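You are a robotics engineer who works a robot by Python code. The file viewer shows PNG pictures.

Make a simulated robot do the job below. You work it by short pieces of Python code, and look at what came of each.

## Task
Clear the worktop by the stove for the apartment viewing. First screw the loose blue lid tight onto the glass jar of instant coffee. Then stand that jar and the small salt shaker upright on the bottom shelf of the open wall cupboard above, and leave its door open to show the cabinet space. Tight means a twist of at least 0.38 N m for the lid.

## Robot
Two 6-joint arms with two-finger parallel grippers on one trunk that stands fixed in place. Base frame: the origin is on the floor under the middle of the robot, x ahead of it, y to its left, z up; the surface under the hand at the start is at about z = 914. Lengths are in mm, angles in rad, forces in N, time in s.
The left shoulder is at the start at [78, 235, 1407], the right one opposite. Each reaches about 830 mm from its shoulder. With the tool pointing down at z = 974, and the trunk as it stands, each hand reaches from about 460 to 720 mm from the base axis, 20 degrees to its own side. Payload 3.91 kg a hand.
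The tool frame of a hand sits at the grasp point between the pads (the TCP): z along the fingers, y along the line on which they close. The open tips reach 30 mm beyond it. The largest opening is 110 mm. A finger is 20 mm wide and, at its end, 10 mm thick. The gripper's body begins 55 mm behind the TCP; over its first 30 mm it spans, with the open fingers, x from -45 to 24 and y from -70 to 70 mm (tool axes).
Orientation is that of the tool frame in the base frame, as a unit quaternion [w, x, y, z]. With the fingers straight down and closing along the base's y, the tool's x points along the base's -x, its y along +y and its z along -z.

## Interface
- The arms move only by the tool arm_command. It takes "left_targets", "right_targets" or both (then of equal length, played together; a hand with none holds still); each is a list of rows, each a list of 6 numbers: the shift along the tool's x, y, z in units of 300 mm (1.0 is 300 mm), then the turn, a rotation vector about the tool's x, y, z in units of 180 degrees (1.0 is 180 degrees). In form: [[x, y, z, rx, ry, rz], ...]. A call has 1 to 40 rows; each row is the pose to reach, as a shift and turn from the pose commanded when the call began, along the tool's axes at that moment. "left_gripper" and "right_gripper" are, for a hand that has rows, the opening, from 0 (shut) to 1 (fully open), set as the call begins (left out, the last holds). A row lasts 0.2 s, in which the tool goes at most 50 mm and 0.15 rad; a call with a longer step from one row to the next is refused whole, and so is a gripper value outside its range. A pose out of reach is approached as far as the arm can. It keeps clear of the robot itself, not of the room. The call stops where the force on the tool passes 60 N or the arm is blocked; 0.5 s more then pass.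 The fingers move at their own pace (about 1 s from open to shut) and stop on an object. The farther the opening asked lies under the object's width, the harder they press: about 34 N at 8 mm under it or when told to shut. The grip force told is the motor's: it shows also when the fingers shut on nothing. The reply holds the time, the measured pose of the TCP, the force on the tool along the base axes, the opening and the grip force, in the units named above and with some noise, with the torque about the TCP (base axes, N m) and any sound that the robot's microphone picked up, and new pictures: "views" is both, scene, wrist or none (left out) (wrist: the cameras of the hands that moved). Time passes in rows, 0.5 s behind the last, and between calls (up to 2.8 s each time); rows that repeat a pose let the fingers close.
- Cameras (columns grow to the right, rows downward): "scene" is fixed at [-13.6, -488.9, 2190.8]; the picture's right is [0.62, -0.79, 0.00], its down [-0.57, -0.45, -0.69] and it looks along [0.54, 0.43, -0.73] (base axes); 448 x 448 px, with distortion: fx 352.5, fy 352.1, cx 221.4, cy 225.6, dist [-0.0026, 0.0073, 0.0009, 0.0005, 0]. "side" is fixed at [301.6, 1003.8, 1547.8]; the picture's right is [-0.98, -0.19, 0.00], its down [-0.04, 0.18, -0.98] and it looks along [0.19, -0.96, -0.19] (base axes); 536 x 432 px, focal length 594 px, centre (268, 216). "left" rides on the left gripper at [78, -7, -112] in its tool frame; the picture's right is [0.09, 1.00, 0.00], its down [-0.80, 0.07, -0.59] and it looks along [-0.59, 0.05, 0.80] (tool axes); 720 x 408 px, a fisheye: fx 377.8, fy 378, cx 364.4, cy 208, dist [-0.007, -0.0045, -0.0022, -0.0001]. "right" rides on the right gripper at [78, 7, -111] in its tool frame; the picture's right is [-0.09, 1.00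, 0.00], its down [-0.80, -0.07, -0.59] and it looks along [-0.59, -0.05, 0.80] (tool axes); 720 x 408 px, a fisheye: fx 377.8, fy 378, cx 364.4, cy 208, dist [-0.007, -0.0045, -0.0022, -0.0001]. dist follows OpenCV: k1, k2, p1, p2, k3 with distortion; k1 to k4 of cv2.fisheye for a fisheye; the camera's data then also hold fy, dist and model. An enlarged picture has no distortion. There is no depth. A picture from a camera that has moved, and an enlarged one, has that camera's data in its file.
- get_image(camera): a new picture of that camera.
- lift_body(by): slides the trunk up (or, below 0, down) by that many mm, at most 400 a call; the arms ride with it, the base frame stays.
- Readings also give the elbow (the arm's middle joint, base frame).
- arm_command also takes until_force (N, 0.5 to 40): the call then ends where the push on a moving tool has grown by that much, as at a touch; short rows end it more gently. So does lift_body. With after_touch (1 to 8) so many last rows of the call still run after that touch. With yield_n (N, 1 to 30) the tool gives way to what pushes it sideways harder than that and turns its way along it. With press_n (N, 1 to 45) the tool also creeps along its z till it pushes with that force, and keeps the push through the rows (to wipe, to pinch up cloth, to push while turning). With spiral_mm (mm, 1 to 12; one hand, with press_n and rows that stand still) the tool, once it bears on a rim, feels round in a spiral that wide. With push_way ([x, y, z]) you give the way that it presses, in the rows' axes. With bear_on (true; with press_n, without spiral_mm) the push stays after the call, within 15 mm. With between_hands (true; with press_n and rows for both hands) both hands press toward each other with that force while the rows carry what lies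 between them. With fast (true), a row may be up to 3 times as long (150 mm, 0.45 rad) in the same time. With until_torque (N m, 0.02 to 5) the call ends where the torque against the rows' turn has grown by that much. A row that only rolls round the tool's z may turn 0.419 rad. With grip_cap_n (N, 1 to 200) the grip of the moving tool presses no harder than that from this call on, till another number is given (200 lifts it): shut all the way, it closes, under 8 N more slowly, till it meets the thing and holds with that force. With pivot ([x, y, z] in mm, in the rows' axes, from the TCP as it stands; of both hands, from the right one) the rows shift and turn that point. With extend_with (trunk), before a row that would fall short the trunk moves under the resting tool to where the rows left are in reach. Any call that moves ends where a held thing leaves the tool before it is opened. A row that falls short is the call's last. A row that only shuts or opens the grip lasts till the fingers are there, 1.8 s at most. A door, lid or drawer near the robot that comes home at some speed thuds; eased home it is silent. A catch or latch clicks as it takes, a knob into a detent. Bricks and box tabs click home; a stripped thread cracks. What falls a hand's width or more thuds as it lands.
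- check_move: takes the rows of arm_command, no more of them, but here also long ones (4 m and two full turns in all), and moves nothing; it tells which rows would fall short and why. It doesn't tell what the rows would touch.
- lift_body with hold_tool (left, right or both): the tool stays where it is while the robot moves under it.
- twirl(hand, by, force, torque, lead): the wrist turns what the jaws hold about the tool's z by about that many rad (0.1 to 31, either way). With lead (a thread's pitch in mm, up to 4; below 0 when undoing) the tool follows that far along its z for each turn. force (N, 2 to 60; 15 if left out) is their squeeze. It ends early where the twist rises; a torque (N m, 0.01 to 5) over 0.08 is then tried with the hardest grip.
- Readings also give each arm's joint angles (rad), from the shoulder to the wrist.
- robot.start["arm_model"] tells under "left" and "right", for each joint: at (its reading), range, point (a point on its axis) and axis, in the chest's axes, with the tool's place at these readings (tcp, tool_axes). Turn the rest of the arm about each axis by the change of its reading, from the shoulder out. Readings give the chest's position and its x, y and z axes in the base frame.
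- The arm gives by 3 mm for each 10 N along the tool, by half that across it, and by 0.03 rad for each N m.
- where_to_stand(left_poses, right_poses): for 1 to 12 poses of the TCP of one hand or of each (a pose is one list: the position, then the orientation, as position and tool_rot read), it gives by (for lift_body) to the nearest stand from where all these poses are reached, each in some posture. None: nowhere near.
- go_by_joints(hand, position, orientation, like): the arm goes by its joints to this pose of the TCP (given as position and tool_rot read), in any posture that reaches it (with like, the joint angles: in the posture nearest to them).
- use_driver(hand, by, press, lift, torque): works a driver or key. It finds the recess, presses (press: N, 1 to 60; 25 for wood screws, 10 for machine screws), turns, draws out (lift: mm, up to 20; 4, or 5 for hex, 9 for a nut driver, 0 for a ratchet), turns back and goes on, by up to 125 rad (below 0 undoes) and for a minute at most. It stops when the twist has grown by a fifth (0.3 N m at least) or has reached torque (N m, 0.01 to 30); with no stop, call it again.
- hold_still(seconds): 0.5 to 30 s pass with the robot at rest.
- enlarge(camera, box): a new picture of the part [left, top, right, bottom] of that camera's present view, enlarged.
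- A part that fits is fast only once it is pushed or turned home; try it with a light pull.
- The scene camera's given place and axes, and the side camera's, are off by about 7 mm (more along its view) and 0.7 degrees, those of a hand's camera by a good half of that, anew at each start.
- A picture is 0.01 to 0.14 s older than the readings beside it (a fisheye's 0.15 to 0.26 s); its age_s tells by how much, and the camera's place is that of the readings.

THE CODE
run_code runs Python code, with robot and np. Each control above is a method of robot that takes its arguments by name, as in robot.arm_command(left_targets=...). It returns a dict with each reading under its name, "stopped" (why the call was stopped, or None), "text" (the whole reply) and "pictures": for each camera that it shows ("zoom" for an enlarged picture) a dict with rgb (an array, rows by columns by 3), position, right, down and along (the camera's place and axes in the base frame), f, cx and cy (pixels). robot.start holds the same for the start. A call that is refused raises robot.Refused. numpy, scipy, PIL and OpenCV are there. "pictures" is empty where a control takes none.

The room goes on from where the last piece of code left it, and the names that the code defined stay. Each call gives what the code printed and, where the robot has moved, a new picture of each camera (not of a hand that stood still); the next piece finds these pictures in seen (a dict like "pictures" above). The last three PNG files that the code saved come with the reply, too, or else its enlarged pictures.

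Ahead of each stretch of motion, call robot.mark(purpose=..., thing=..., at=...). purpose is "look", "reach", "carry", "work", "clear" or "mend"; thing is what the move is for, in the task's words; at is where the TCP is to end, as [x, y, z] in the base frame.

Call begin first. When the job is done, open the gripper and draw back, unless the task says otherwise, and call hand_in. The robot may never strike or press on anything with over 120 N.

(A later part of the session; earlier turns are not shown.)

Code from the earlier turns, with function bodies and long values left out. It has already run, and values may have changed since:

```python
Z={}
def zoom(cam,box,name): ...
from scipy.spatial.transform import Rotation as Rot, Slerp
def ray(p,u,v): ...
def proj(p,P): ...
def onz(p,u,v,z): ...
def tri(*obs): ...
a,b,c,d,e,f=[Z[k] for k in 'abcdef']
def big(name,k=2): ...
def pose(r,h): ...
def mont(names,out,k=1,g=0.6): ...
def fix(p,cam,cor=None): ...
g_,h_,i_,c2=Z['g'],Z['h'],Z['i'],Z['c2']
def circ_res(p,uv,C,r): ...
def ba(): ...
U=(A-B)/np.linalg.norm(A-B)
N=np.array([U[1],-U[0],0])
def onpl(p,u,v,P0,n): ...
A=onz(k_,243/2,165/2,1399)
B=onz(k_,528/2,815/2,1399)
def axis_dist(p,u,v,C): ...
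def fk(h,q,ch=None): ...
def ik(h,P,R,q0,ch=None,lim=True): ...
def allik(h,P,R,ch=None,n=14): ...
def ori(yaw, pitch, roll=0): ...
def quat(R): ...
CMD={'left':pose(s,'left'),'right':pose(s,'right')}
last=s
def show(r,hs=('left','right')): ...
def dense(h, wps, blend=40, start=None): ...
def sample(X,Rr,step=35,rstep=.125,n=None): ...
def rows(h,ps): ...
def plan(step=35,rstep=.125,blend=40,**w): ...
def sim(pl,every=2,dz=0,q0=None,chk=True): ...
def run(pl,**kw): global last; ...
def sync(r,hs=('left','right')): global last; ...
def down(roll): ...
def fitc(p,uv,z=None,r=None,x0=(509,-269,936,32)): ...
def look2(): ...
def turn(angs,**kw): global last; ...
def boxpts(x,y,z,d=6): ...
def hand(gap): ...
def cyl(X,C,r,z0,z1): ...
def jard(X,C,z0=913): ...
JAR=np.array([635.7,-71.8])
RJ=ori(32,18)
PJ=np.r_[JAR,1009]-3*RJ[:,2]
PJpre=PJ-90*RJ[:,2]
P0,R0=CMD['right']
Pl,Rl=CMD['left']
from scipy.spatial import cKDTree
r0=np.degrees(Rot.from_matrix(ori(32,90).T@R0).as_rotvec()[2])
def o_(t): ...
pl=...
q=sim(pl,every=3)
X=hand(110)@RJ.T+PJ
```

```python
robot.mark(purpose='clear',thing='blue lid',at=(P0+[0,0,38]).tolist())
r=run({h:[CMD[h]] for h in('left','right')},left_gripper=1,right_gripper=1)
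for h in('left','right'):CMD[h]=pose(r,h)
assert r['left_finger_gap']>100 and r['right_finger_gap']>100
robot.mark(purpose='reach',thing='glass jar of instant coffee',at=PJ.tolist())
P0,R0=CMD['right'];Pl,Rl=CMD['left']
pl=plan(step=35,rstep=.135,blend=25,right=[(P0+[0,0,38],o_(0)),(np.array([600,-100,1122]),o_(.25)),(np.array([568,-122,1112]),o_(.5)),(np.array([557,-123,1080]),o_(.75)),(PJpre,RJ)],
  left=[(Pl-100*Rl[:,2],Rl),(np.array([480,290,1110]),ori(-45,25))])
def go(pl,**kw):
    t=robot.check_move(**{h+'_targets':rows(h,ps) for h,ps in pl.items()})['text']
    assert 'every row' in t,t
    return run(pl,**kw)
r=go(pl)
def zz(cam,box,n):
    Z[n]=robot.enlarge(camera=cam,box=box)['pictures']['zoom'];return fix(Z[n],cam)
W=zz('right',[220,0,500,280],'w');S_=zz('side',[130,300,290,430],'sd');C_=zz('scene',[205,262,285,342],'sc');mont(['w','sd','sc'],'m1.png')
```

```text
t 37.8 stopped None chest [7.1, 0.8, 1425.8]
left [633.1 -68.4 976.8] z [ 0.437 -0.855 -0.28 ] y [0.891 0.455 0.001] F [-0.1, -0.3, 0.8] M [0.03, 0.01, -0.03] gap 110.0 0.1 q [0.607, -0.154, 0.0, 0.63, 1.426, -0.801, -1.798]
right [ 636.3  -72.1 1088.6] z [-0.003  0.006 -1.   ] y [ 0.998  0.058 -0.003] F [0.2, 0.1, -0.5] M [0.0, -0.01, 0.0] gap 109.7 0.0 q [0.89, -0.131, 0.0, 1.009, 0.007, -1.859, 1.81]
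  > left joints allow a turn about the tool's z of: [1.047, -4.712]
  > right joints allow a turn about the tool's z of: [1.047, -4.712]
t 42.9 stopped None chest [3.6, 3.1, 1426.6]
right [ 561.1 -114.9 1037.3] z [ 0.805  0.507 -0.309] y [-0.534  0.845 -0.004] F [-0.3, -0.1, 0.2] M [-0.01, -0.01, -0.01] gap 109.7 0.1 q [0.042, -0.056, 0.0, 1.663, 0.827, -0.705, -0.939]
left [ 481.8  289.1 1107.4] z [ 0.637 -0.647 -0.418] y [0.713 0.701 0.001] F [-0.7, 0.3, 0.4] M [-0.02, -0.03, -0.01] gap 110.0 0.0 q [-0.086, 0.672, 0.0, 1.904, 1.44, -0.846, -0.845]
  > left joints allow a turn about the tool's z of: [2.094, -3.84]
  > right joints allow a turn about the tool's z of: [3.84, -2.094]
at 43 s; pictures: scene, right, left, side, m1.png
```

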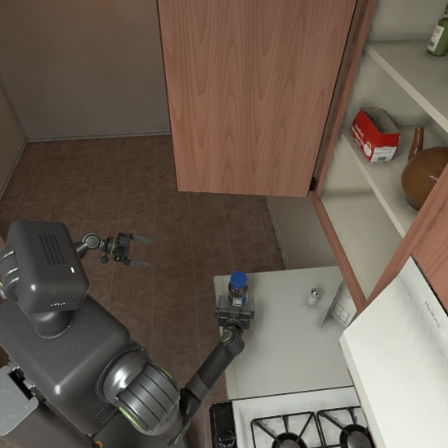

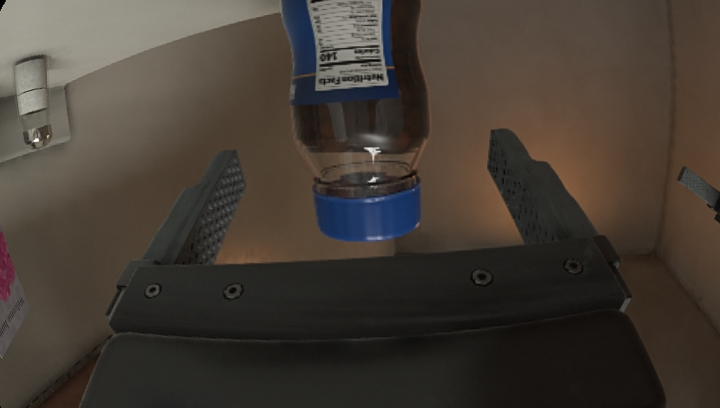

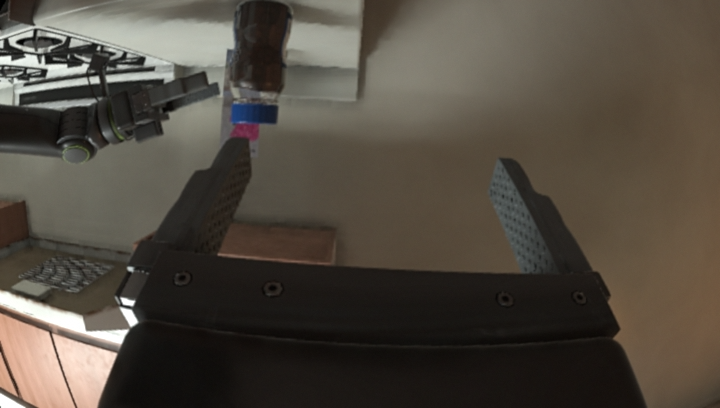

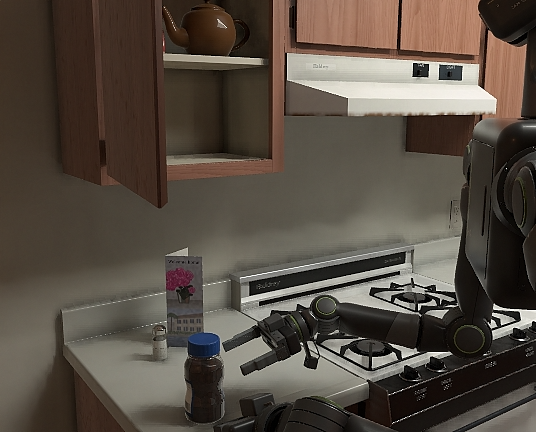

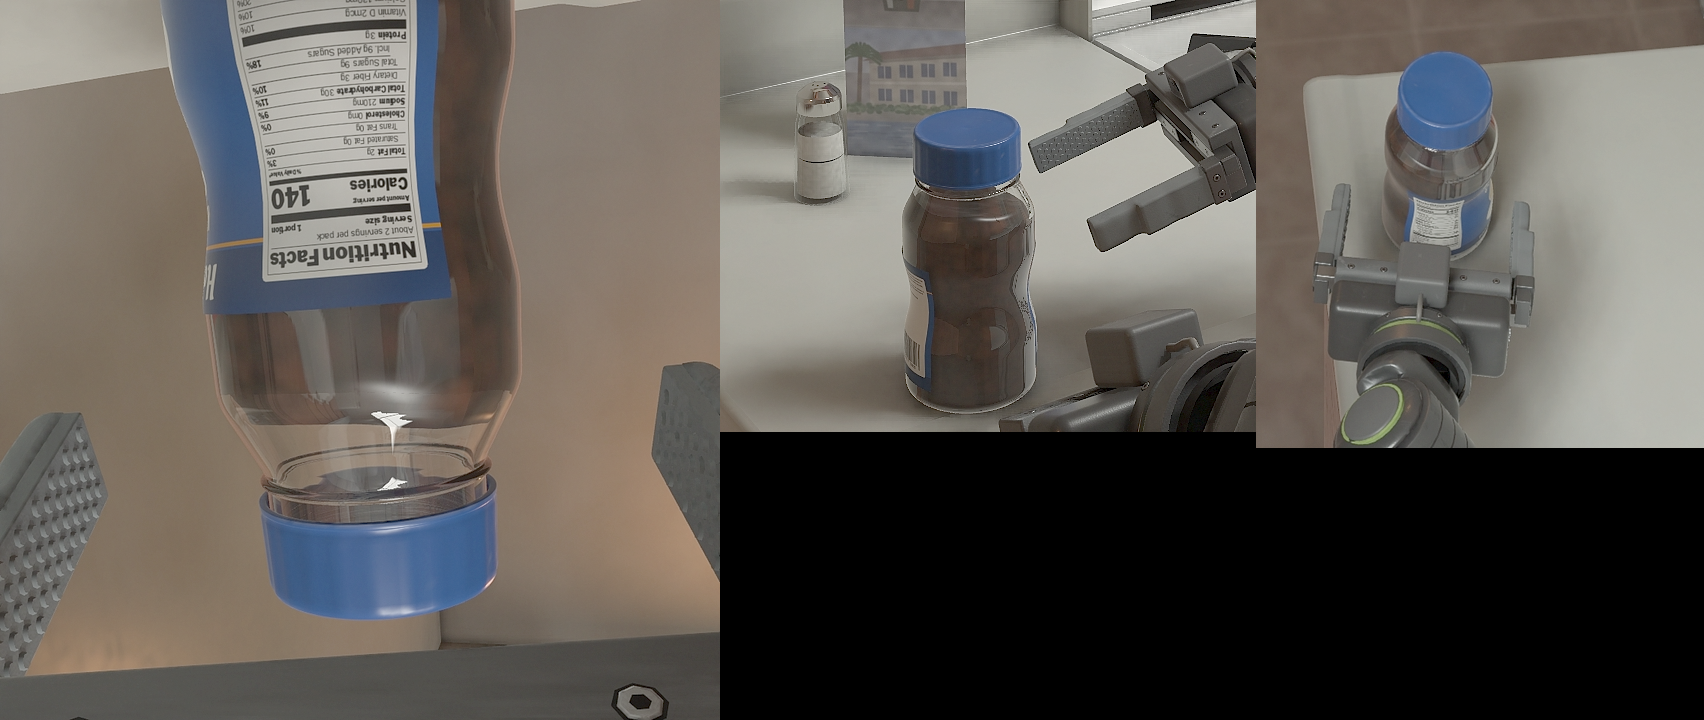

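```python
print([axis_dist(W,*uv,JAR) for uv in((204,310),(521,300),(260,500),(496,485))])
SHW=zz('right',[0,40,90,160],'shw')
CMD['right']=(pose(last,'right')[0],RJ)
r=go(plan(step=25,right=[(PJ,RJ)]))
assert not r['stopped'] and np.linalg.norm(pose(r,'right')[0]-PJ)<6
r=run({'right':[CMD['right']]},right_gripper=0)
HJ=r['right_position'][2]-913;print(HJ)
TJ=(A-150*U+95*N)[:2];RS=ori(-27,18);print(TJ)
zs=1399+HJ
PSpre=np.r_[TJ,zs+25]-175*np.array([np.cos(np.radians(-35)),np.sin(np.radians(-35)),0]);print(PSpre,PSpre@N-A@N)
CMD['right']=(pose(last,'right')[0],RJ)
pl=plan(step=40,blend=80,right=[(CMD['right'][0]+[3,-5,70],None),(np.array([660,-235,zs]),None),(PSpre,RS)])
sim(pl)
cu=zz('side',[150,120,300,190],'cup2');mont(['shw','cup2'],'m1.png')
```

```text
[(36.8, 1002.5), (42.0, 1006.3), (29.1, 1052.1), (34.4, 1053.0)]
t 44.4 stopped None chest [4.4, 1.8, 1426.5]
right [ 632.1  -74.1 1010.3] z [ 0.805  0.507 -0.309] y [-0.534  0.845 -0.004] F [0.4, 0.0, 0.1] M [-0.01, 0.02, 0.02] gap 109.7 0.1 q [0.258, -0.093, 0.0, 1.309, 0.89, -0.552, -1.054]
  > right joints allow a turn about the tool's z of: [4.014, -1.92]
t 45.6 stopped None chest [4.4, 1.7, 1426.4]
right [ 632.4  -73.9 1010.2] z [ 0.806  0.504 -0.311] y [-0.532  0.847 -0.006] F [-0.3, 0.2, -0.1] M [-0.04, 0.04, 0.04] gap 79.7 33.6 q [0.258, -0.093, 0.0, 1.309, 0.887, -0.553, -1.052]
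  > right joints allow a turn about the tool's z of: [4.014, -1.92]
97.20000000000005
[ 824.532 -373.492]
[ 681.18  -273.116 1521.2  ] -77.20870080060274
right 0 [ 633.  -75. 1030.] [ 0.25 -0.11  0.    1.39  0.75 -0.57 -0.9 ] el [ 183. -193. 1094.] wr [ 473. -167. 1091.] 0.0
right 2 [ 637.  -88. 1105.] [ 0.26 -0.16  0.    1.64  0.34 -0.7  -0.49] el [ 184. -176. 1097.] wr [ 465. -158. 1166.] 0.0
right 4 [ 641. -115. 1177.] [ 0.32 -0.16  0.    1.81  0.08 -0.89 -0.22] el [ 205. -174. 1104.] wr [ 462. -160. 1239.] 0.0
right 6 [ 645. -142. 1249.] [ 0.44 -0.13  0.    1.93 -0.1  -1.1  -0.03] el [ 243. -179. 1120.] wr [ 462. -162. 1311.] 0.0
right 8 [ 650. -169. 1321.] [ 0.61 -0.07  0.    1.99 -0.22 -1.33  0.11] el [ 294. -191. 1149.] wr [ 465. -164. 1383.] 0.0
right 10 [ 654. -197. 1394.] [ 0.8   0.01  0.    1.98 -0.31 -1.54  0.2 ] el [ 349. -208. 1195.] wr [ 472. -166. 1455.] 0.0
right 12 [ 658. -224. 1466.] [ 1.    0.1   0.    1.91 -0.36 -1.71  0.26] el [ 395. -226. 1256.] wr [ 483. -168. 1527.] 0.0
right 14 [ 676. -263. 1515.] [ 1.13  0.22  0.    1.77 -0.37 -1.75  0.33] el [ 420. -254. 1307.] wr [ 509. -187. 1576.] 0.0
right 15 [ 681. -273. 1521.] [ 1.15  0.24  0.    1.73 -0.36 -1.75  0.34] el [ 422. -261. 1316.] wr [ 516. -193. 1582.] 0.0
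every row is in reach
at 46 s; pictures: scene, right, side, m1.png
```

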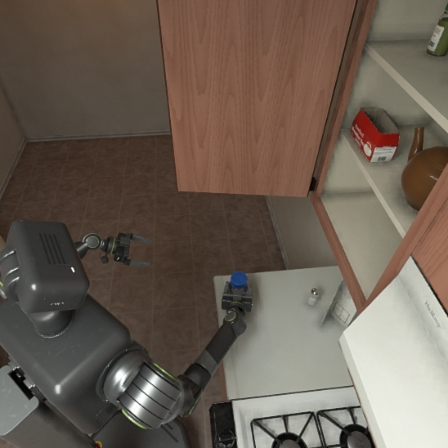

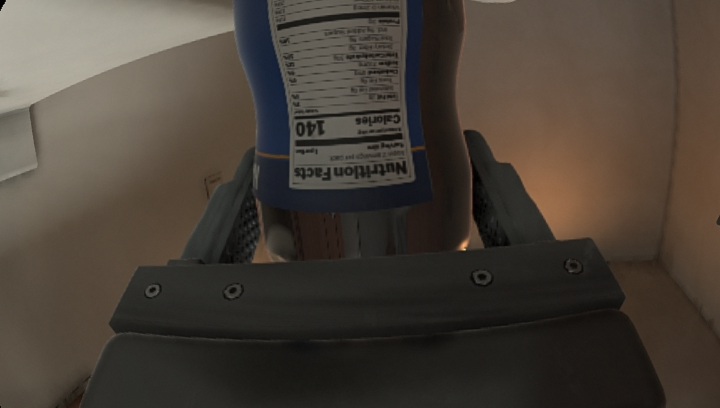

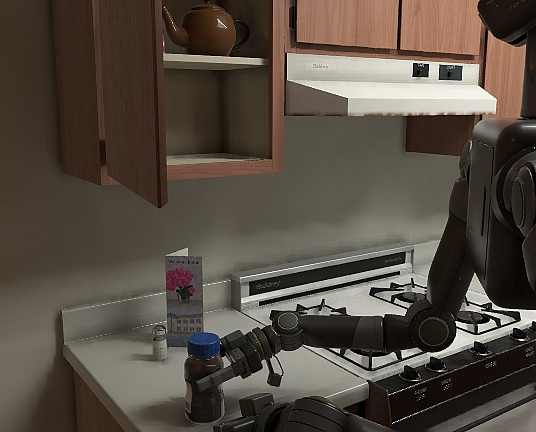

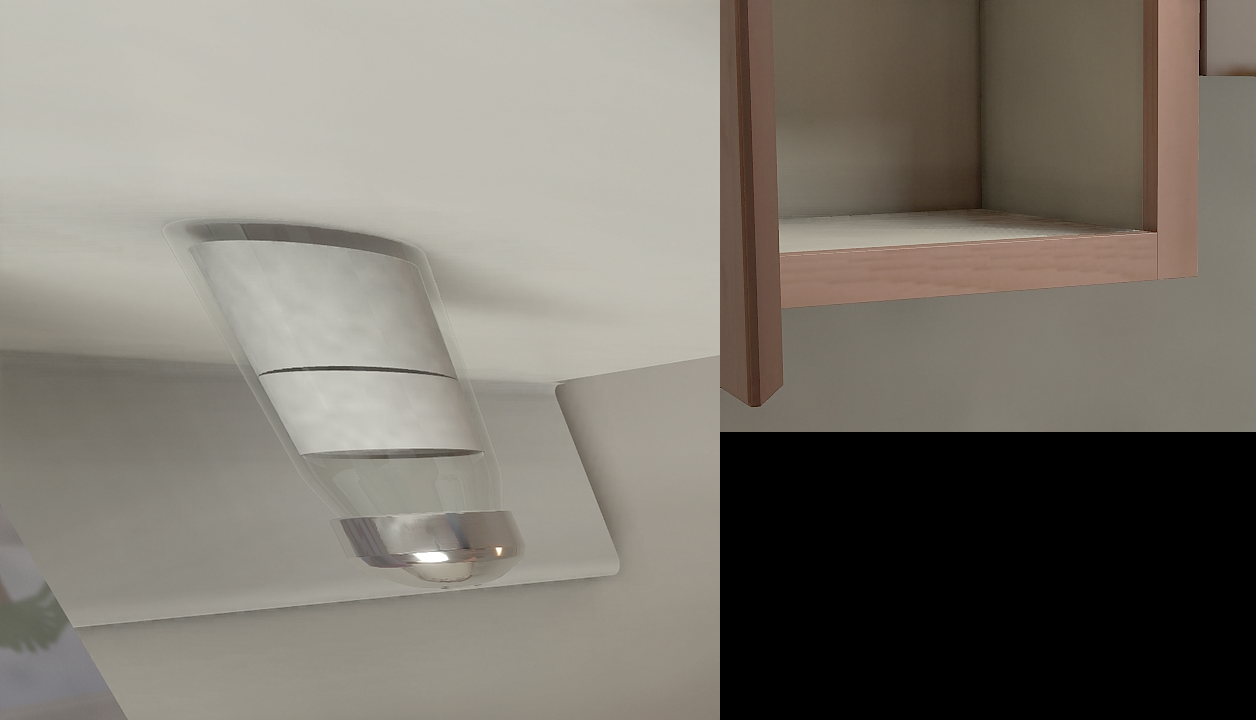

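```python
robot.mark(purpose='carry',thing='glass jar of instant coffee',at=[*TJ.tolist(),zs])
r=go(pl)
S_=zz('side',[140,50,320,195],'sd');C_=zz('scene',[260,170,400,310],'sc');mont(['sd','sc'],'m1.png')
```

```text
t 50.0 stopped None chest [6.2, 0.7, 1426.2]
right [ 678.6 -276.  1521.5] z [ 0.847 -0.433 -0.307] y [ 0.455  0.89  -0.001] F [-0.7, 0.7, -5.0] M [0.0, 0.0, -0.01] gap 79.6 34.0 q [1.148, 0.246, 0.0, 1.754, -0.365, -1.759, 0.335]
  > right joints allow a turn about the tool's z of: [2.618, -3.316]
at 50 s; pictures: scene, right, side, m1.png
```

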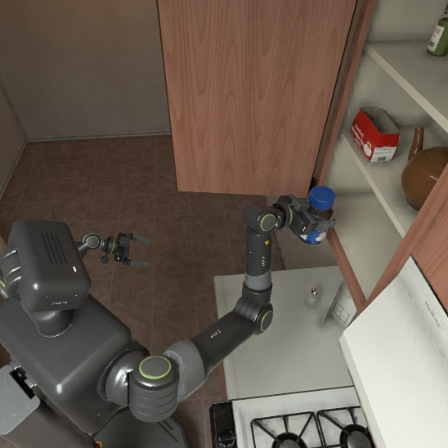

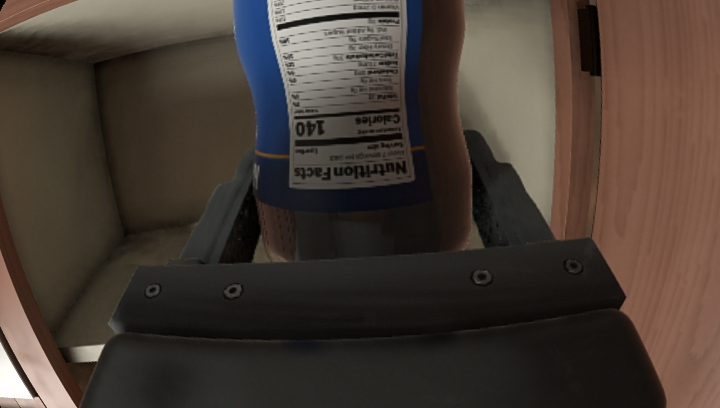

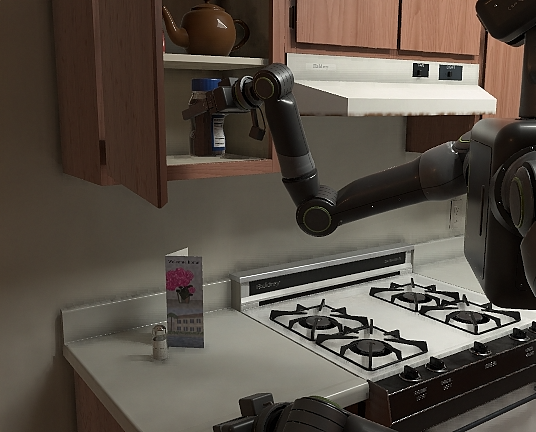

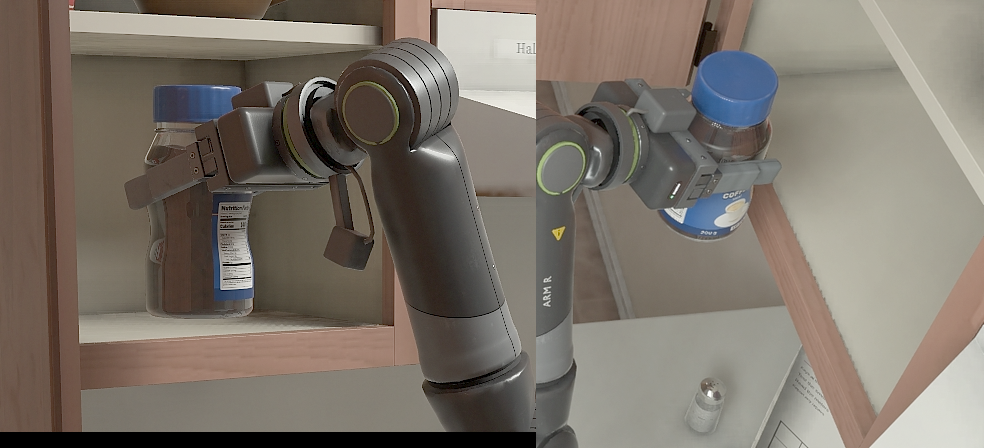

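```python
CMD['right']=(pose(last,'right')[0],RS)
r=go(plan(step=30,blend=15,right=[(np.r_[TJ-[8,-6],zs+22],RS),(np.r_[TJ,zs+9],RS)]))
assert not r['stopped']
P0,R0=CMD['right']
r=run({'right':[(P0-[0,0,dz],R0) for dz in np.arange(2,22,2.)]},until_force=5)
S_=zz('side',[140,50,320,195],'sd');C_=zz('scene',[280,160,420,300],'sc');mont(['sd','sc'],'m1.png')
```

```text
t 52.6 stopped None chest [7.1, 0.1, 1426.6]
right [ 825.7 -369.8 1506.2] z [ 0.847 -0.433 -0.307] y [ 0.455  0.89  -0.001] F [-0.5, -0.4, -5.4] M [0.01, 0.05, -0.02] gap 79.6 34.4 q [1.297, 0.421, 0.0, 1.031, -0.199, -1.199, 0.452]
  > right joints allow a turn about the tool's z of: [2.443, -3.316]
t 55.2 stopped stopped in row 10 (right hand): the force on the tool changed by as much as was asked; the commanded pose now lies on the row's line, as far along as the tool got chest [6.5, 1.4, 1426.3]
right [ 826.1 -371.6 1492.9] z [ 0.845 -0.436 -0.309] y [ 0.457  0.889 -0.005] F [0.9, -0.4, 0.1] M [-0.1, 0.01, 0.02] gap 79.6 33.8 q [1.267, 0.414, 0.0, 1.042, -0.206, -1.183, 0.459]
  > right joints allow a turn about the tool's z of: [2.443, -3.316]
  > stopped in row 10 (right hand): the force on the tool changed by as much as was asked; the commanded pose now lies on the row's line, as far along as the tool got
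at 55 s; pictures: scene, right, side, m1.png
```

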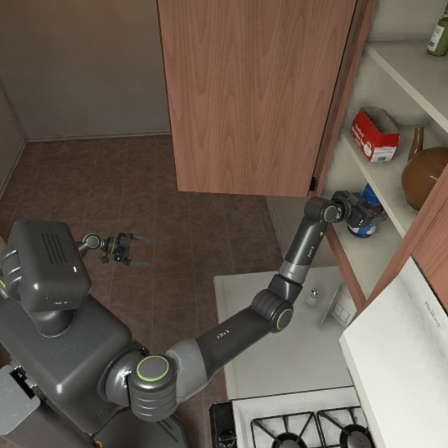

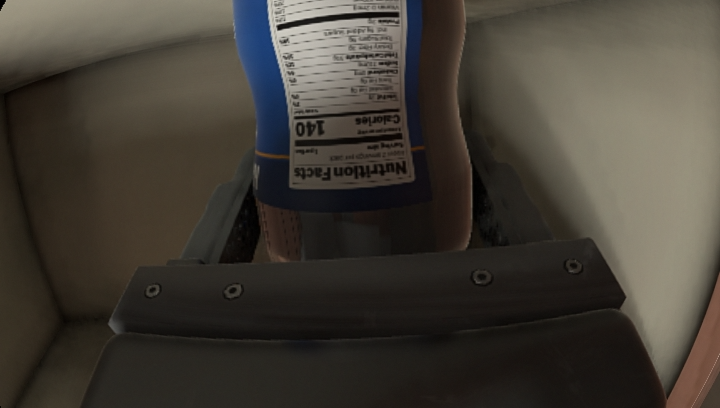

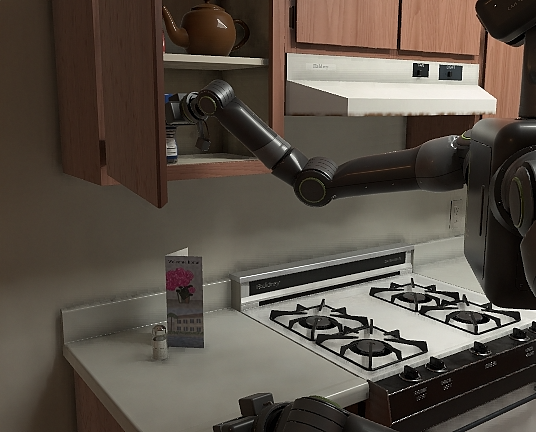

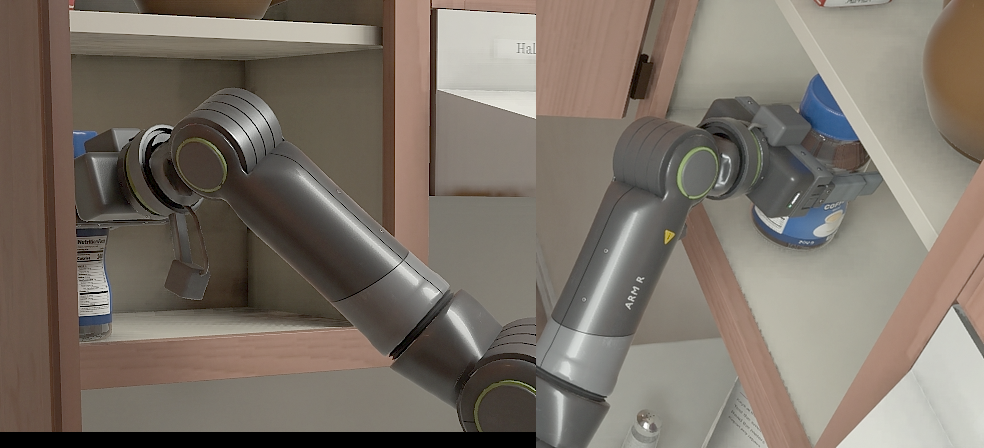

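```python
ZSH=last['right_position'][2]-HJ;JARS=(pose(last,'right')[0]+3*RS[:,2])[:2]
robot.mark(purpose='clear',thing='glass jar of instant coffee',at=[675,-294,1500])
r=run({'right':[CMD['right']]},right_gripper=1)
print('shaker',[axis_dist(SHW,*uv,np.array([823.3,-311.8])) for uv in((163,228),(428,258),(280,450),(497,450),(331,520),(514,513))],tri((SHW,455,589),(fix(a,'side'),86.5,116),(fix(h_,'scene'),733/2,560/2)))
SH=np.array([824,-312.]);RK=ori(-22,30);PK=np.r_[SH,960];PKpre=PK-80*RK[:,2]
def cupd(X):
    n_=X@N-A@N;z=X[:,2]
    def bx(n0,n1,z0,z1):
        dn=np.maximum(n0-n_,n_-n1);dz=np.maximum(z0-z,z-z1);return np.where((dn>0)&(dz>0),np.hypot(dn,dz),np.maximum(dn,dz)).min()
    return min(bx(0,300,1362,1398),bx(20,300,1630,1650))
CARD=cKDTree(np.array([[740+92*t,-388+9*t,z] for t in np.linspace(0,1,20) for z in np.arange(913,1162,5)]))
CMD['right']=(pose(last,'right')[0],RS);P0=CMD['right'][0];hd=np.array([np.cos(np.radians(-27)),np.sin(np.radians(-27)),0])
pl=plan(step=40,blend=60,right=[(P0-175*hd+[0,0,8],RS),(np.array([675,-285,1330]),None),(PKpre+[0,0,190],RK)])
print([(round(cupd(hand(110)@R.T+p)),round(jard(hand(110)@R.T+p,JARS,ZSH))) for p,R in pl['right']])
q=sim(pl,every=3)
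ch=np.array(last['chest position'])-[0,0,190]
for p in(PKpre,PK):
    q2,e_=ik('right',p,RK,q,ch);X=hand(64)@RK.T+p;print(q2,round(e_,1),fk('right',q2,ch)[2][3].round(),CARD.query(X)[0].min().round(),X[:,2].min().round())
print(CARD.query(hand(110)@RK.T+PKpre)[0].min())
```

```text
t 57.3 stopped None chest [5.1, 0.9, 1425.9]
right [ 826.2 -371.6 1491.2] z [ 0.846 -0.433 -0.309] y [ 0.455  0.891 -0.004] F [0.0, -0.4, 0.4] M [0.0, 0.0, 0.01] gap 110.1 0.1 q [1.269, 0.414, 0.0, 1.038, -0.208, -1.18, 0.461]
  > right joints allow a turn about the tool's z of: [2.443, -3.491]
shaker [(17.7, 913.6), (23.4, 915.5), (16.4, 963.2), (21.4, 964.2), (13.7, 980.7), (19.6, 981.4)] (array([ 823.397, -310.57 ,  999.52 ]), [1.6, 0.8, 1.7])
[(53, 14), (76, 21), (78, 46), (78, 78), (61, 106), (34, 113), (19, 112), (18, 114), (39, 123), (66, 137), (73, 144), (84, 149), (99, 158), (105, 164)]
right 0 [ 809. -363. 1492.] [ 1.23  0.41  0.    1.15 -0.2  -1.26  0.45] el [ 428. -310. 1358.] wr [ 641. -282. 1555.] 0.0
right 3 [ 707. -311. 1496.] [ 1.09  0.33  0.    1.67 -0.27 -1.64  0.39] el [ 414. -296. 1304.] wr [ 539. -230. 1558.] 0.0
right 6 [ 673. -288. 1402.] [ 0.87  0.22  0.    1.86 -0.34 -1.65  0.38] el [ 373. -275. 1225.] wr [ 506. -213. 1475.] 0.0
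right 9 [ 699. -285. 1291.] [ 0.7   0.16  0.    1.73 -0.34 -1.42  0.44] el [ 331. -267. 1177.] wr [ 535. -218. 1378.] 0.0
right 12 [ 753. -286. 1201.] [ 0.7   0.15  0.    1.39 -0.32 -1.14  0.53] el [ 332. -264. 1177.] wr [ 593. -225. 1299.] 0.0
right 13 [ 760. -286. 1190.] [ 0.71  0.15  0.    1.34 -0.32 -1.11  0.54] el [ 333. -263. 1179.] wr [ 600. -226. 1289.] 0.0
every row is in reach
[ 0.729  0.147  0.     1.291 -0.333 -1.08   0.552] 0.0 [ 338. -261.  993.] 44.0 967.0
[ 0.91   0.196  0.     0.773 -0.362 -0.758  0.681] 0.0 [ 381. -265. 1046.] 13.0 927.0
23.891019173733593
at 57 s; pictures: scene, right, side
```

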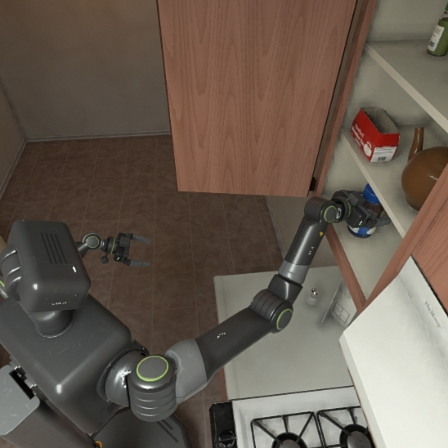

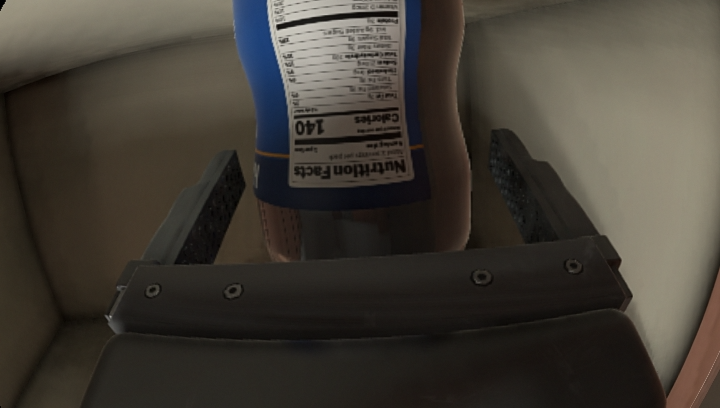

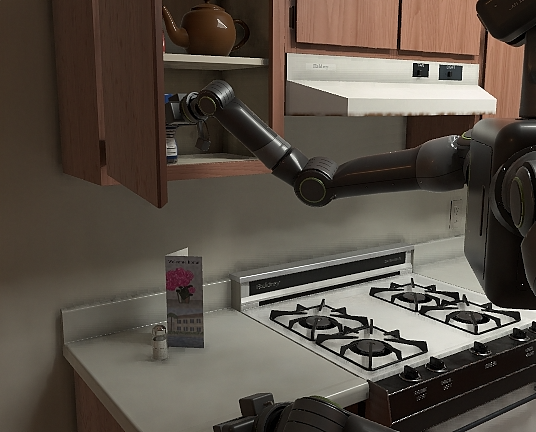

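```python
SH=np.array([824.3,-311.3]);RK=ori(-22,35);PK=np.r_[SH,960];PKpre=PK-80*RK[:,2];DZ=160
ch=np.array(last['chest position'])-[0,0,DZ]
for p in(PKpre,PK):
    q2,e_=ik('right',p,RK,q,ch);X=hand(64)@RK.T+p;print(q2,round(e_,1),fk('right',q2,ch)[2][3].round(),CARD.query(X)[0].min().round(),X[:,2].min().round());assert e_<1
out=P0-188*hd+[0,0,4]
r=go(plan(step=40,right=[(out,RS)]));assert not r['stopped']
robot.mark(purpose='reach',thing='small salt shaker',at=PK.tolist())
pl=plan(step=42,blend=70,right=[(np.array([665,-283,1320]),None),(PKpre+[0,0,DZ],RK)])
cl=[round(cupd(hand(90)@R.T+p)) for p,R in pl['right']];print(cl);assert min(cl)>20
r=go(pl,right_gripper=0.58);assert not r['stopped']
r=robot.lift_body(by=-DZ);sync(r)
W=zz('right',[220,0,500,280],'w');S_=zz('side',[130,280,250,376],'sd');C_=zz('scene',[275,260,355,340],'sc');mont(['w','sd','sc'],'m1.png')
```

```text
[ 0.751  0.155  0.     1.208 -0.282 -1.096  0.548] 0.0 [ 344. -262. 1029.] 43.0 980.0
[ 0.954  0.196  0.     0.628 -0.318 -0.731  0.674] 0.0 [ 390. -262. 1088.] 14.0 934.0
t 59.3 stopped None chest [4.6, 1.1, 1425.9]
right [ 658.8 -285.2 1494.9] z [ 0.846 -0.435 -0.309] y [ 0.456  0.89  -0.006] F [0.6, -0.1, -0.7] M [-0.01, 0.0, 0.0] gap 110.1 0.2 q [1.056, 0.257, 0.0, 1.866, -0.354, -1.78, 0.326]
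  > right joints allow a turn about the tool's z of: [2.618, -3.316]
[70, 43, 33, 32, 58, 81, 82, 98, 110, 117]
t 61.8 stopped None chest [5.7, 0.1, 1426.5]
right [ 764.1 -285.3 1165.3] z [ 0.761 -0.311 -0.569] y [ 0.376  0.927 -0.003] F [-0.1, -0.1, 0.4] M [-0.02, -0.02, -0.01] gap 63.9 0.0 q [0.737, 0.154, 0.0, 1.239, -0.286, -1.105, 0.545]
  > right joints allow a turn about the tool's z of: [2.443, -3.491]
t 64.3 stopped None chest [4.8, -0.5, 1266.1]
left [481.  288.9 947.8] z [ 0.637 -0.647 -0.418] y [0.713 0.701 0.001] F [0.2, -0.9, -0.1] M [-0.01, 0.04, 0.0] gap 110.0 0.1 q [-0.087, 0.672, 0.0, 1.906, 1.442, -0.845, -0.846]
right [ 763.8 -285.3 1006.6] z [ 0.761 -0.309 -0.57 ] y [ 0.374  0.927 -0.004] F [0.5, 0.2, 0.8] M [-0.02, 0.02, 0.0] gap 63.9 0.1 q [0.737, 0.157, 0.0, 1.239, -0.283, -1.105, 0.545]
at 64 s; pictures: scene, right, left, side, m1.png
```

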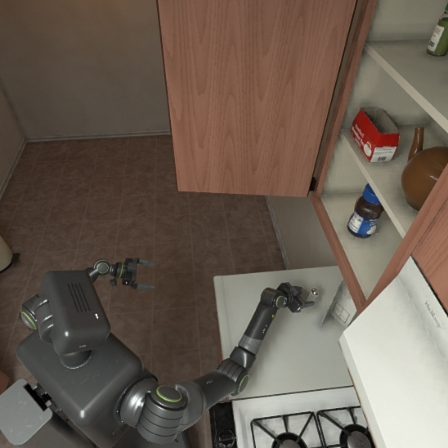

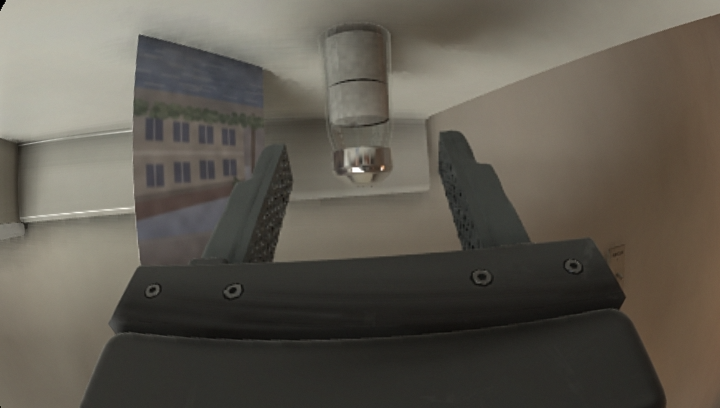

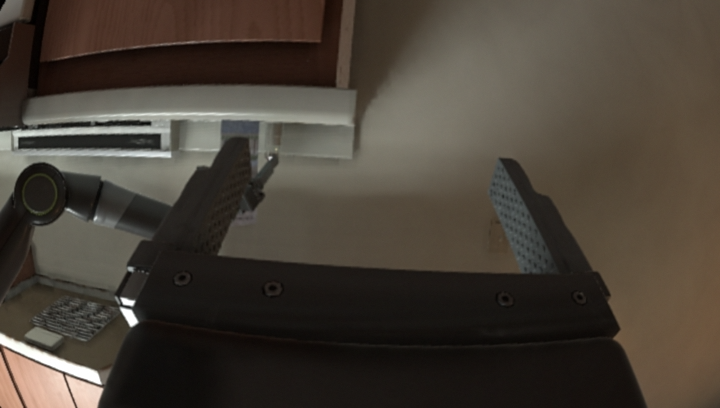

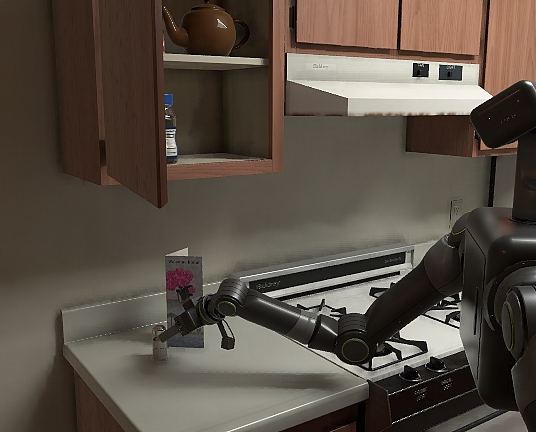

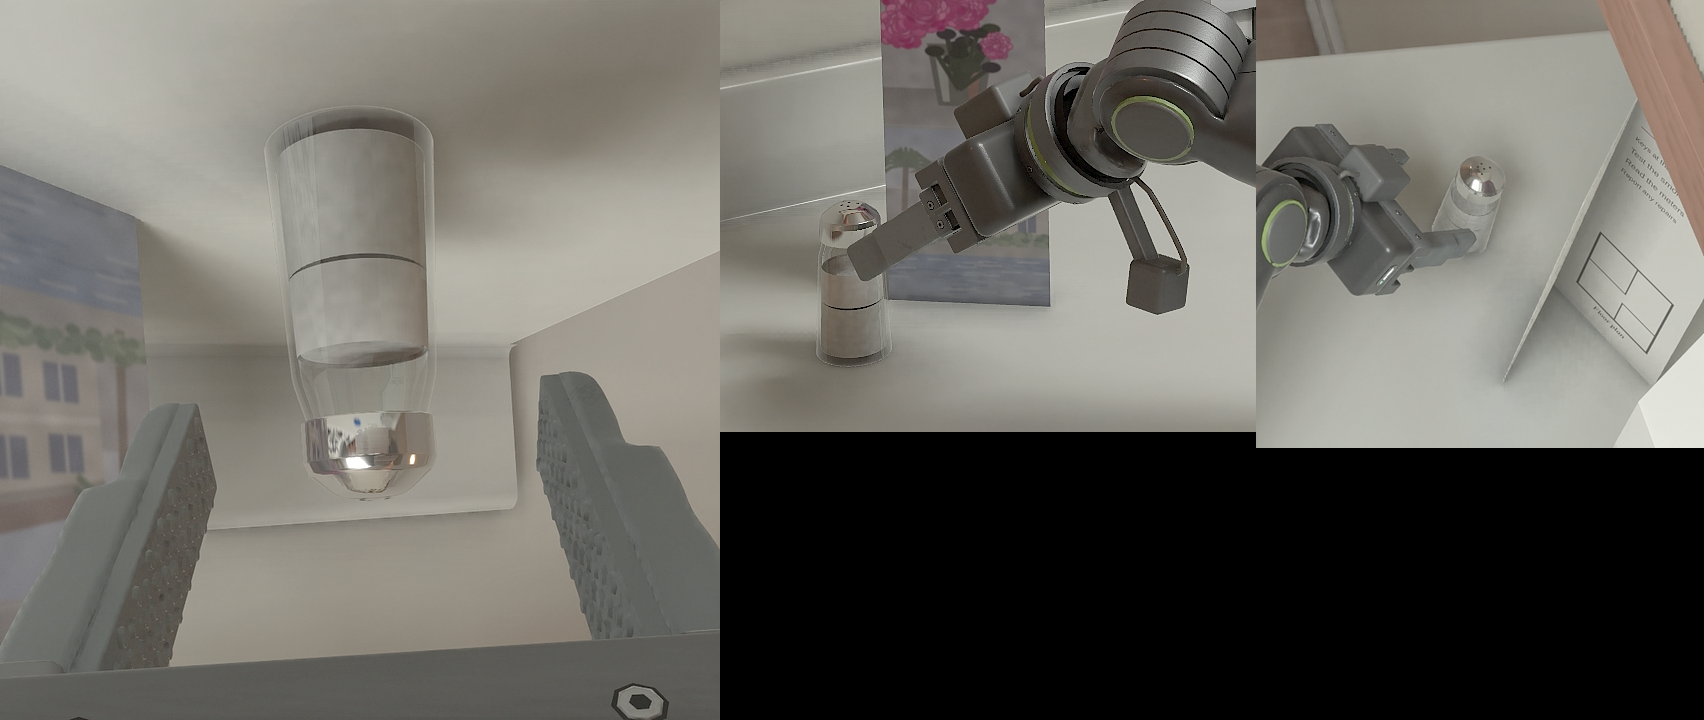

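```python
print([axis_dist(W,*uv,SH) for uv in((264,150),(434,140),(290,375),(436,365))]);T=tri((W,374,500),(S_,129,203),(C_,228,168));print(T)
print('card',onz(W,137,217,913))
SH=(SH+T[0][:2])/2;PK=np.r_[SH,958]
CMD['right']=(pose(last,'right')[0],RK)
r=go(plan(step=22,right=[(PK,RK)]))
assert not r['stopped'] and np.linalg.norm(pose(r,'right')[0]-PK)<6
r=run({'right':[CMD['right']]},right_gripper=0,grip_cap_n=20)
HK=r['right_position'][2]-913;zk=ZSH+HK
TK=(A-272*U+88*N)[:2];RT=ori(-33,35);hk=np.array([np.cos(np.radians(-37)),np.sin(np.radians(-37)),0])
TKpre=np.r_[TK,zk+28]-160*hk;print(TK,TKpre,zk)
CMD['right']=(pose(last,'right')[0],RK);P0=CMD['right'][0]
up=np.array([690,-295,1120.])
pl=plan(step=40,blend=50,right=[(P0+[-12,5,45],None),(up,None),(np.array([620,-335,1370.]),None),(TKpre,RT)])
print([(round(cupd(hand(38)@R.T+p)),round(CARD.query(hand(38)@R.T+p)[0].min())) for p,R in pl['right']])
q=sim(pl)
for dz in (0,80,160):
  ch=np.array(last['chest position'])+[0,0,dz]
  for p in(TKpre,np.r_[TK,zk]):
    q2,e_=ik('right',p,RT,q,ch,lim=False);X=hand(60)@RT.T+p;print(dz,q2,fk('right',q2,ch)[2][[3,5]].round().tolist(),round(cupd(X)),round(jard(X,JARS,ZSH)),round(((X-B)@U).min()))
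S_=zz('side',[130,280,250,376],'sd');C_=zz('scene',[275,260,355,340],'sc');mont(['sd','sc'],'m1.png')
```

```text
[(21.2, 914.5), (19.6, 914.9), (18.9, 968.1), (16.5, 968.1)]
(array([ 824.235, -312.244,  999.502]), [0.2, 1.1, 1.2])
card [ 831.515 -383.927  913.   ]
t 66.0 stopped None chest [5.3, -0.5, 1266.1]
right [ 824.9 -312.7  956.8] z [ 0.762 -0.311 -0.568] y [ 0.376  0.927 -0.002] F [0.5, 0.1, 0.0] M [-0.01, -0.02, -0.02] gap 63.9 0.1 q [0.925, 0.199, 0.0, 0.679, -0.316, -0.744, 0.667]
  > right joints allow a turn about the tool's z of: [2.269, -3.665]
t 68.1 stopped None chest [5.1, -0.4, 1266.1]
right [ 826.1 -312.5  956.8] z [ 0.761 -0.309 -0.57 ] y [ 0.375  0.927 -0.001] F [-0.1, 1.1, 1.3] M [0.0, 0.04, 0.01] gap 38.1 19.2 q [0.93, 0.197, 0.0, 0.667, -0.318, -0.738, 0.67]
  > right joints allow a turn about the tool's z of: [2.269, -3.665]
[ 732.965 -454.415] [ 605.183 -358.124 1467.5  ] 1439.5
[(244, 27), (220, 31), (210, 37), (202, 42), (193, 48), (174, 57), (150, 65), (121, 77), (98, 103), (85, 132), (67, 165), (41, 198), (37, 232), (40, 266), (55, 292), (63, 305)]
right 0 [ 821. -310.  976.] [ 0.91  0.2   0.    0.78 -0.29 -0.83  0.63] el [ 382. -268. 1076.] wr [ 672. -253. 1087.] 0.0
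right 2 [ 776. -304. 1039.] [ 0.81  0.2   0.    1.21 -0.25 -1.17  0.55] el [ 358. -275. 1047.] wr [ 628. -243. 1150.] 0.0
right 4 [ 719. -298. 1093.] [ 0.75  0.2   0.    1.56 -0.25 -1.45  0.49] el [ 344. -279. 1031.] wr [ 573. -233. 1204.] 0.0
right 6 [ 679. -302. 1161.] [ 0.8   0.24  0.    1.75 -0.23 -1.71  0.45] el [ 357. -290. 1049.] wr [ 535. -233. 1272.] 0.0
right 8 [ 657. -314. 1236.] [ 0.94  0.33  0.    1.81 -0.17 -1.91  0.44] el [ 387. -310. 1096.] wr [ 515. -242. 1347.] 0.0
right 10 [ 636. -326. 1312.] [ 1.07  0.42  0.    1.82 -0.11 -2.01  0.43] el [ 407. -330. 1146.] wr [ 498. -252. 1411.] 14.0
right 11 [ 626. -332. 1350.] [ 1.13  0.47  0.    1.81 -0.08 -2.01  0.42] el [ 413. -340. 1171.] wr [ 491. -260. 1440.] 27.2
right 12 [ 618. -340. 1387.] [ 1.2   0.52  0.    1.77 -0.04 -2.01  0.42] el [ 418. -350. 1201.] wr [ 486. -270. 1472.] 37.4
right 13 [ 612. -348. 1426.] [ 1.29  0.56  0.    1.71 -0.01 -2.01  0.4 ] el [ 422. -356. 1234.] wr [ 483. -280. 1508.] 44.2
right 14 [ 607. -355. 1454.] [ 1.36  0.58  0.    1.65 -0.01 -2.01  0.37] el [ 424. -357. 1261.] wr [ 482. -286. 1537.] 47.6
right 15 [ 605. -358. 1468.] [ 1.4   0.59  0.    1.61 -0.02 -2.01  0.36] el [ 425. -356. 1274.] wr [ 482. -288. 1551.] 48.6
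right hand would fall short: row 11, 12, 13, 14, 15, 16 (row 11: joint 5 at its end (1 is at the shoulder); short by 28.0 mm and 0.017 rad; the last pose is in reach with the trunk moved by -200.0 mm; with extend_with the robot looks for a place from which the rows are in reach)
0 [ 1.477  0.558  0.     1.579 -0.063 -2.22   0.327] [[431.0, -339.0, 1297.0], [475.0, -273.0, 1576.0]] 61 137 33
0 [ 1.529  0.63   0.     0.954 -0.005 -1.645  0.307] [[422.0, -357.0, 1321.0], [603.0, -370.0, 1548.0]] 15 36 56
80 [ 1.26   0.548  0.     1.769 -0.032 -2.207  0.407] [[421.0, -355.0, 1303.0], [475.0, -273.0, 1576.0]] 61 137 33
80 [ 1.304  0.628  0.     1.165  0.04  -1.645  0.38 ] [[415.0, -376.0, 1326.0], [603.0, -370.0, 1548.0]] 15 36 56
160 [ 1.047  0.515  0.     1.901 -0.044 -2.136  0.469] [[397.0, -362.0, 1311.0], [475.0, -273.0, 1576.0]] 61 137 33
160 [ 1.112  0.61   0.     1.288  0.049 -1.586  0.449] [[398.0, -386.0, 1343.0], [603.0, -370.0, 1548.0]] 15 36 56
at 68 s; pictures: scene, right, side, m1.png
```

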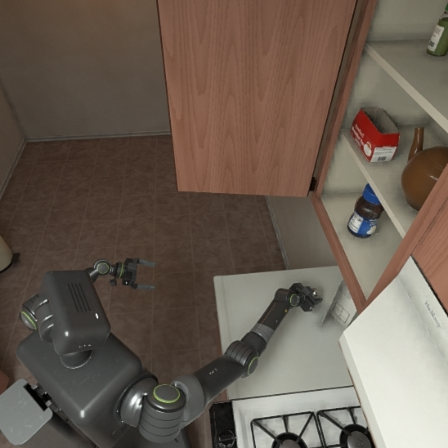

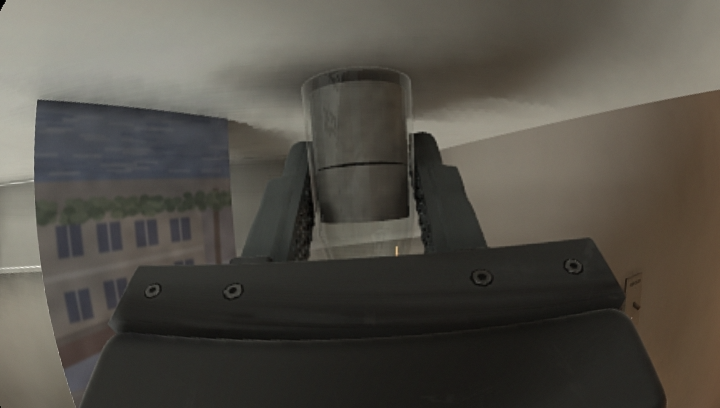

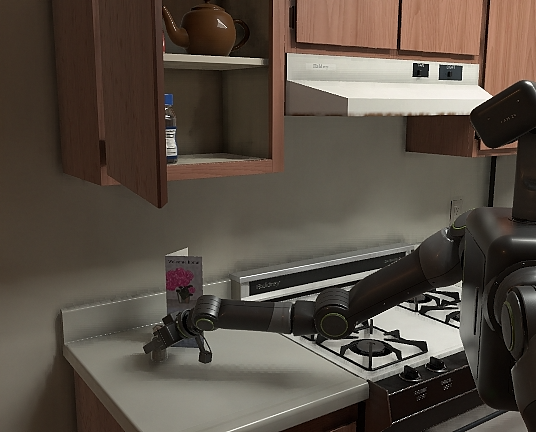

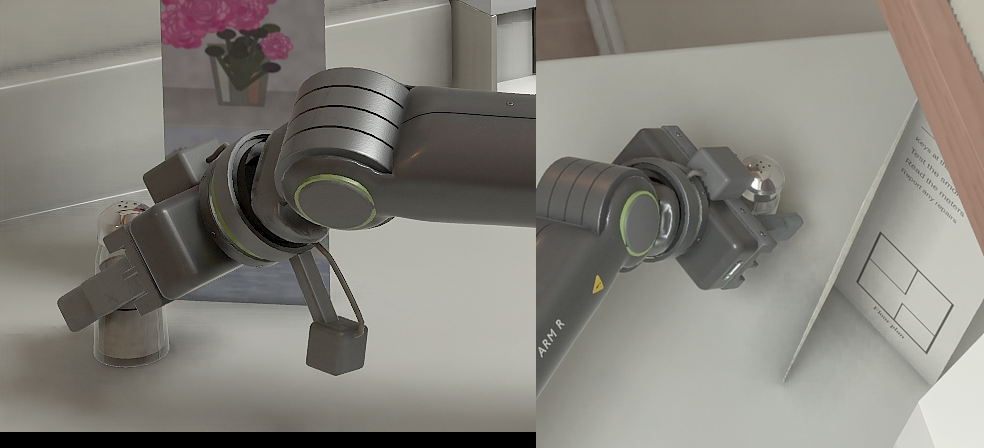

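```python
TK=(A-268*U+88*N)[:2];RT=ori(-30,35)
RG=pose(last,'right')[1]
RT=Rot.from_rotvec([0,0,np.radians(-8)]).as_matrix()@RK
TKpre=np.array([678,-296,zk+30])
pl=plan(step=40,blend=45,right=[(P0+[-10,4,45],RK),(np.array([715,-290,1170.]),None),(np.array([682,-288,1320.]),ori(-24,29)),(TKpre+[0,4,12],ori(-26,28)),(np.r_[TK+[-6,14],zk+26],RT),(np.r_[TK,zk+8],RT)])
def both(p,R):
    shp=(boxpts((-21,21),(-21,21),(-HK,87-HK))@RK);return np.vstack([hand(38),shp])@R.T+p
print([(round(cupd(both(p,R))),round(CARD.query(both(p,R))[0].min()),round(jard(both(p,R),JARS,ZSH))) for p,R in pl['right']])
q=sim(pl)
```

```text
[(244, 27, 304), (216, 30, 281), (200, 35, 267), (186, 41, 249), (170, 46, 229), (149, 52, 212), (128, 57, 187), (103, 75, 158), (70, 95, 133), (44, 122, 115), (38, 154, 106), (25, 188, 103), (25, 223, 98), (32, 259, 97), (39, 283, 85), (34, 277, 56), (29, 271, 35), (25, 266, 30), (16, 258, 38), (6, 249, 42)]
right 0 [ 822. -311.  976.] [ 0.91  0.2   0.    0.77 -0.28 -0.83  0.62] el [ 382. -268. 1077.] wr [ 672. -255. 1087.] 0.0
right 2 [ 790. -304. 1045.] [ 0.84  0.21  0.    1.15 -0.23 -1.11  0.53] el [ 367. -276. 1057.] wr [ 639. -246. 1154.] 0.0
right 4 [ 751. -297. 1111.] [ 0.82  0.22  0.    1.44 -0.22 -1.36  0.47] el [ 362. -281. 1052.] wr [ 598. -237. 1216.] 0.0
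right 6 [ 716. -291. 1179.] [ 0.87  0.24  0.    1.64 -0.21 -1.58  0.43] el [ 372. -284. 1066.] wr [ 561. -229. 1280.] 0.0
right 8 [ 697. -289. 1253.] [ 0.99  0.28  0.    1.71 -0.19 -1.75  0.4 ] el [ 397. -288. 1106.] wr [ 541. -225. 1351.] 0.0
right 10 [ 683. -288. 1329.] [ 1.15  0.32  0.    1.7  -0.16 -1.87  0.37] el [ 421. -291. 1161.] wr [ 526. -223. 1423.] 0.0
right 12 [ 680. -290. 1406.] [ 1.33  0.37  0.    1.58 -0.15 -1.94  0.34] el [ 439. -289. 1229.] wr [ 523. -222. 1499.] 0.0
right 14 [ 685. -311. 1475.] [ 1.51  0.43  0.    1.39 -0.11 -1.93  0.32] el [ 442. -295. 1297.] wr [ 530. -239. 1568.] 0.0
right 16 [ 710. -383. 1471.] [ 1.54  0.56  0.    1.17 -0.02 -1.81  0.3 ] el [ 431. -333. 1318.] wr [ 564. -309. 1575.] 0.0
right 18 [ 732. -444. 1458.] [ 1.57  0.64  0.    0.95  0.03 -1.67  0.26] el [ 421. -356. 1334.] wr [ 592. -368. 1569.] 0.0
right 19 [ 736. -452. 1448.] [ 1.54  0.65  0.    0.95  0.05 -1.65  0.27] el [ 420. -361. 1328.] wr [ 596. -376. 1559.] 0.0
every row is in reach
at 68 s; pictures: scene, side
```

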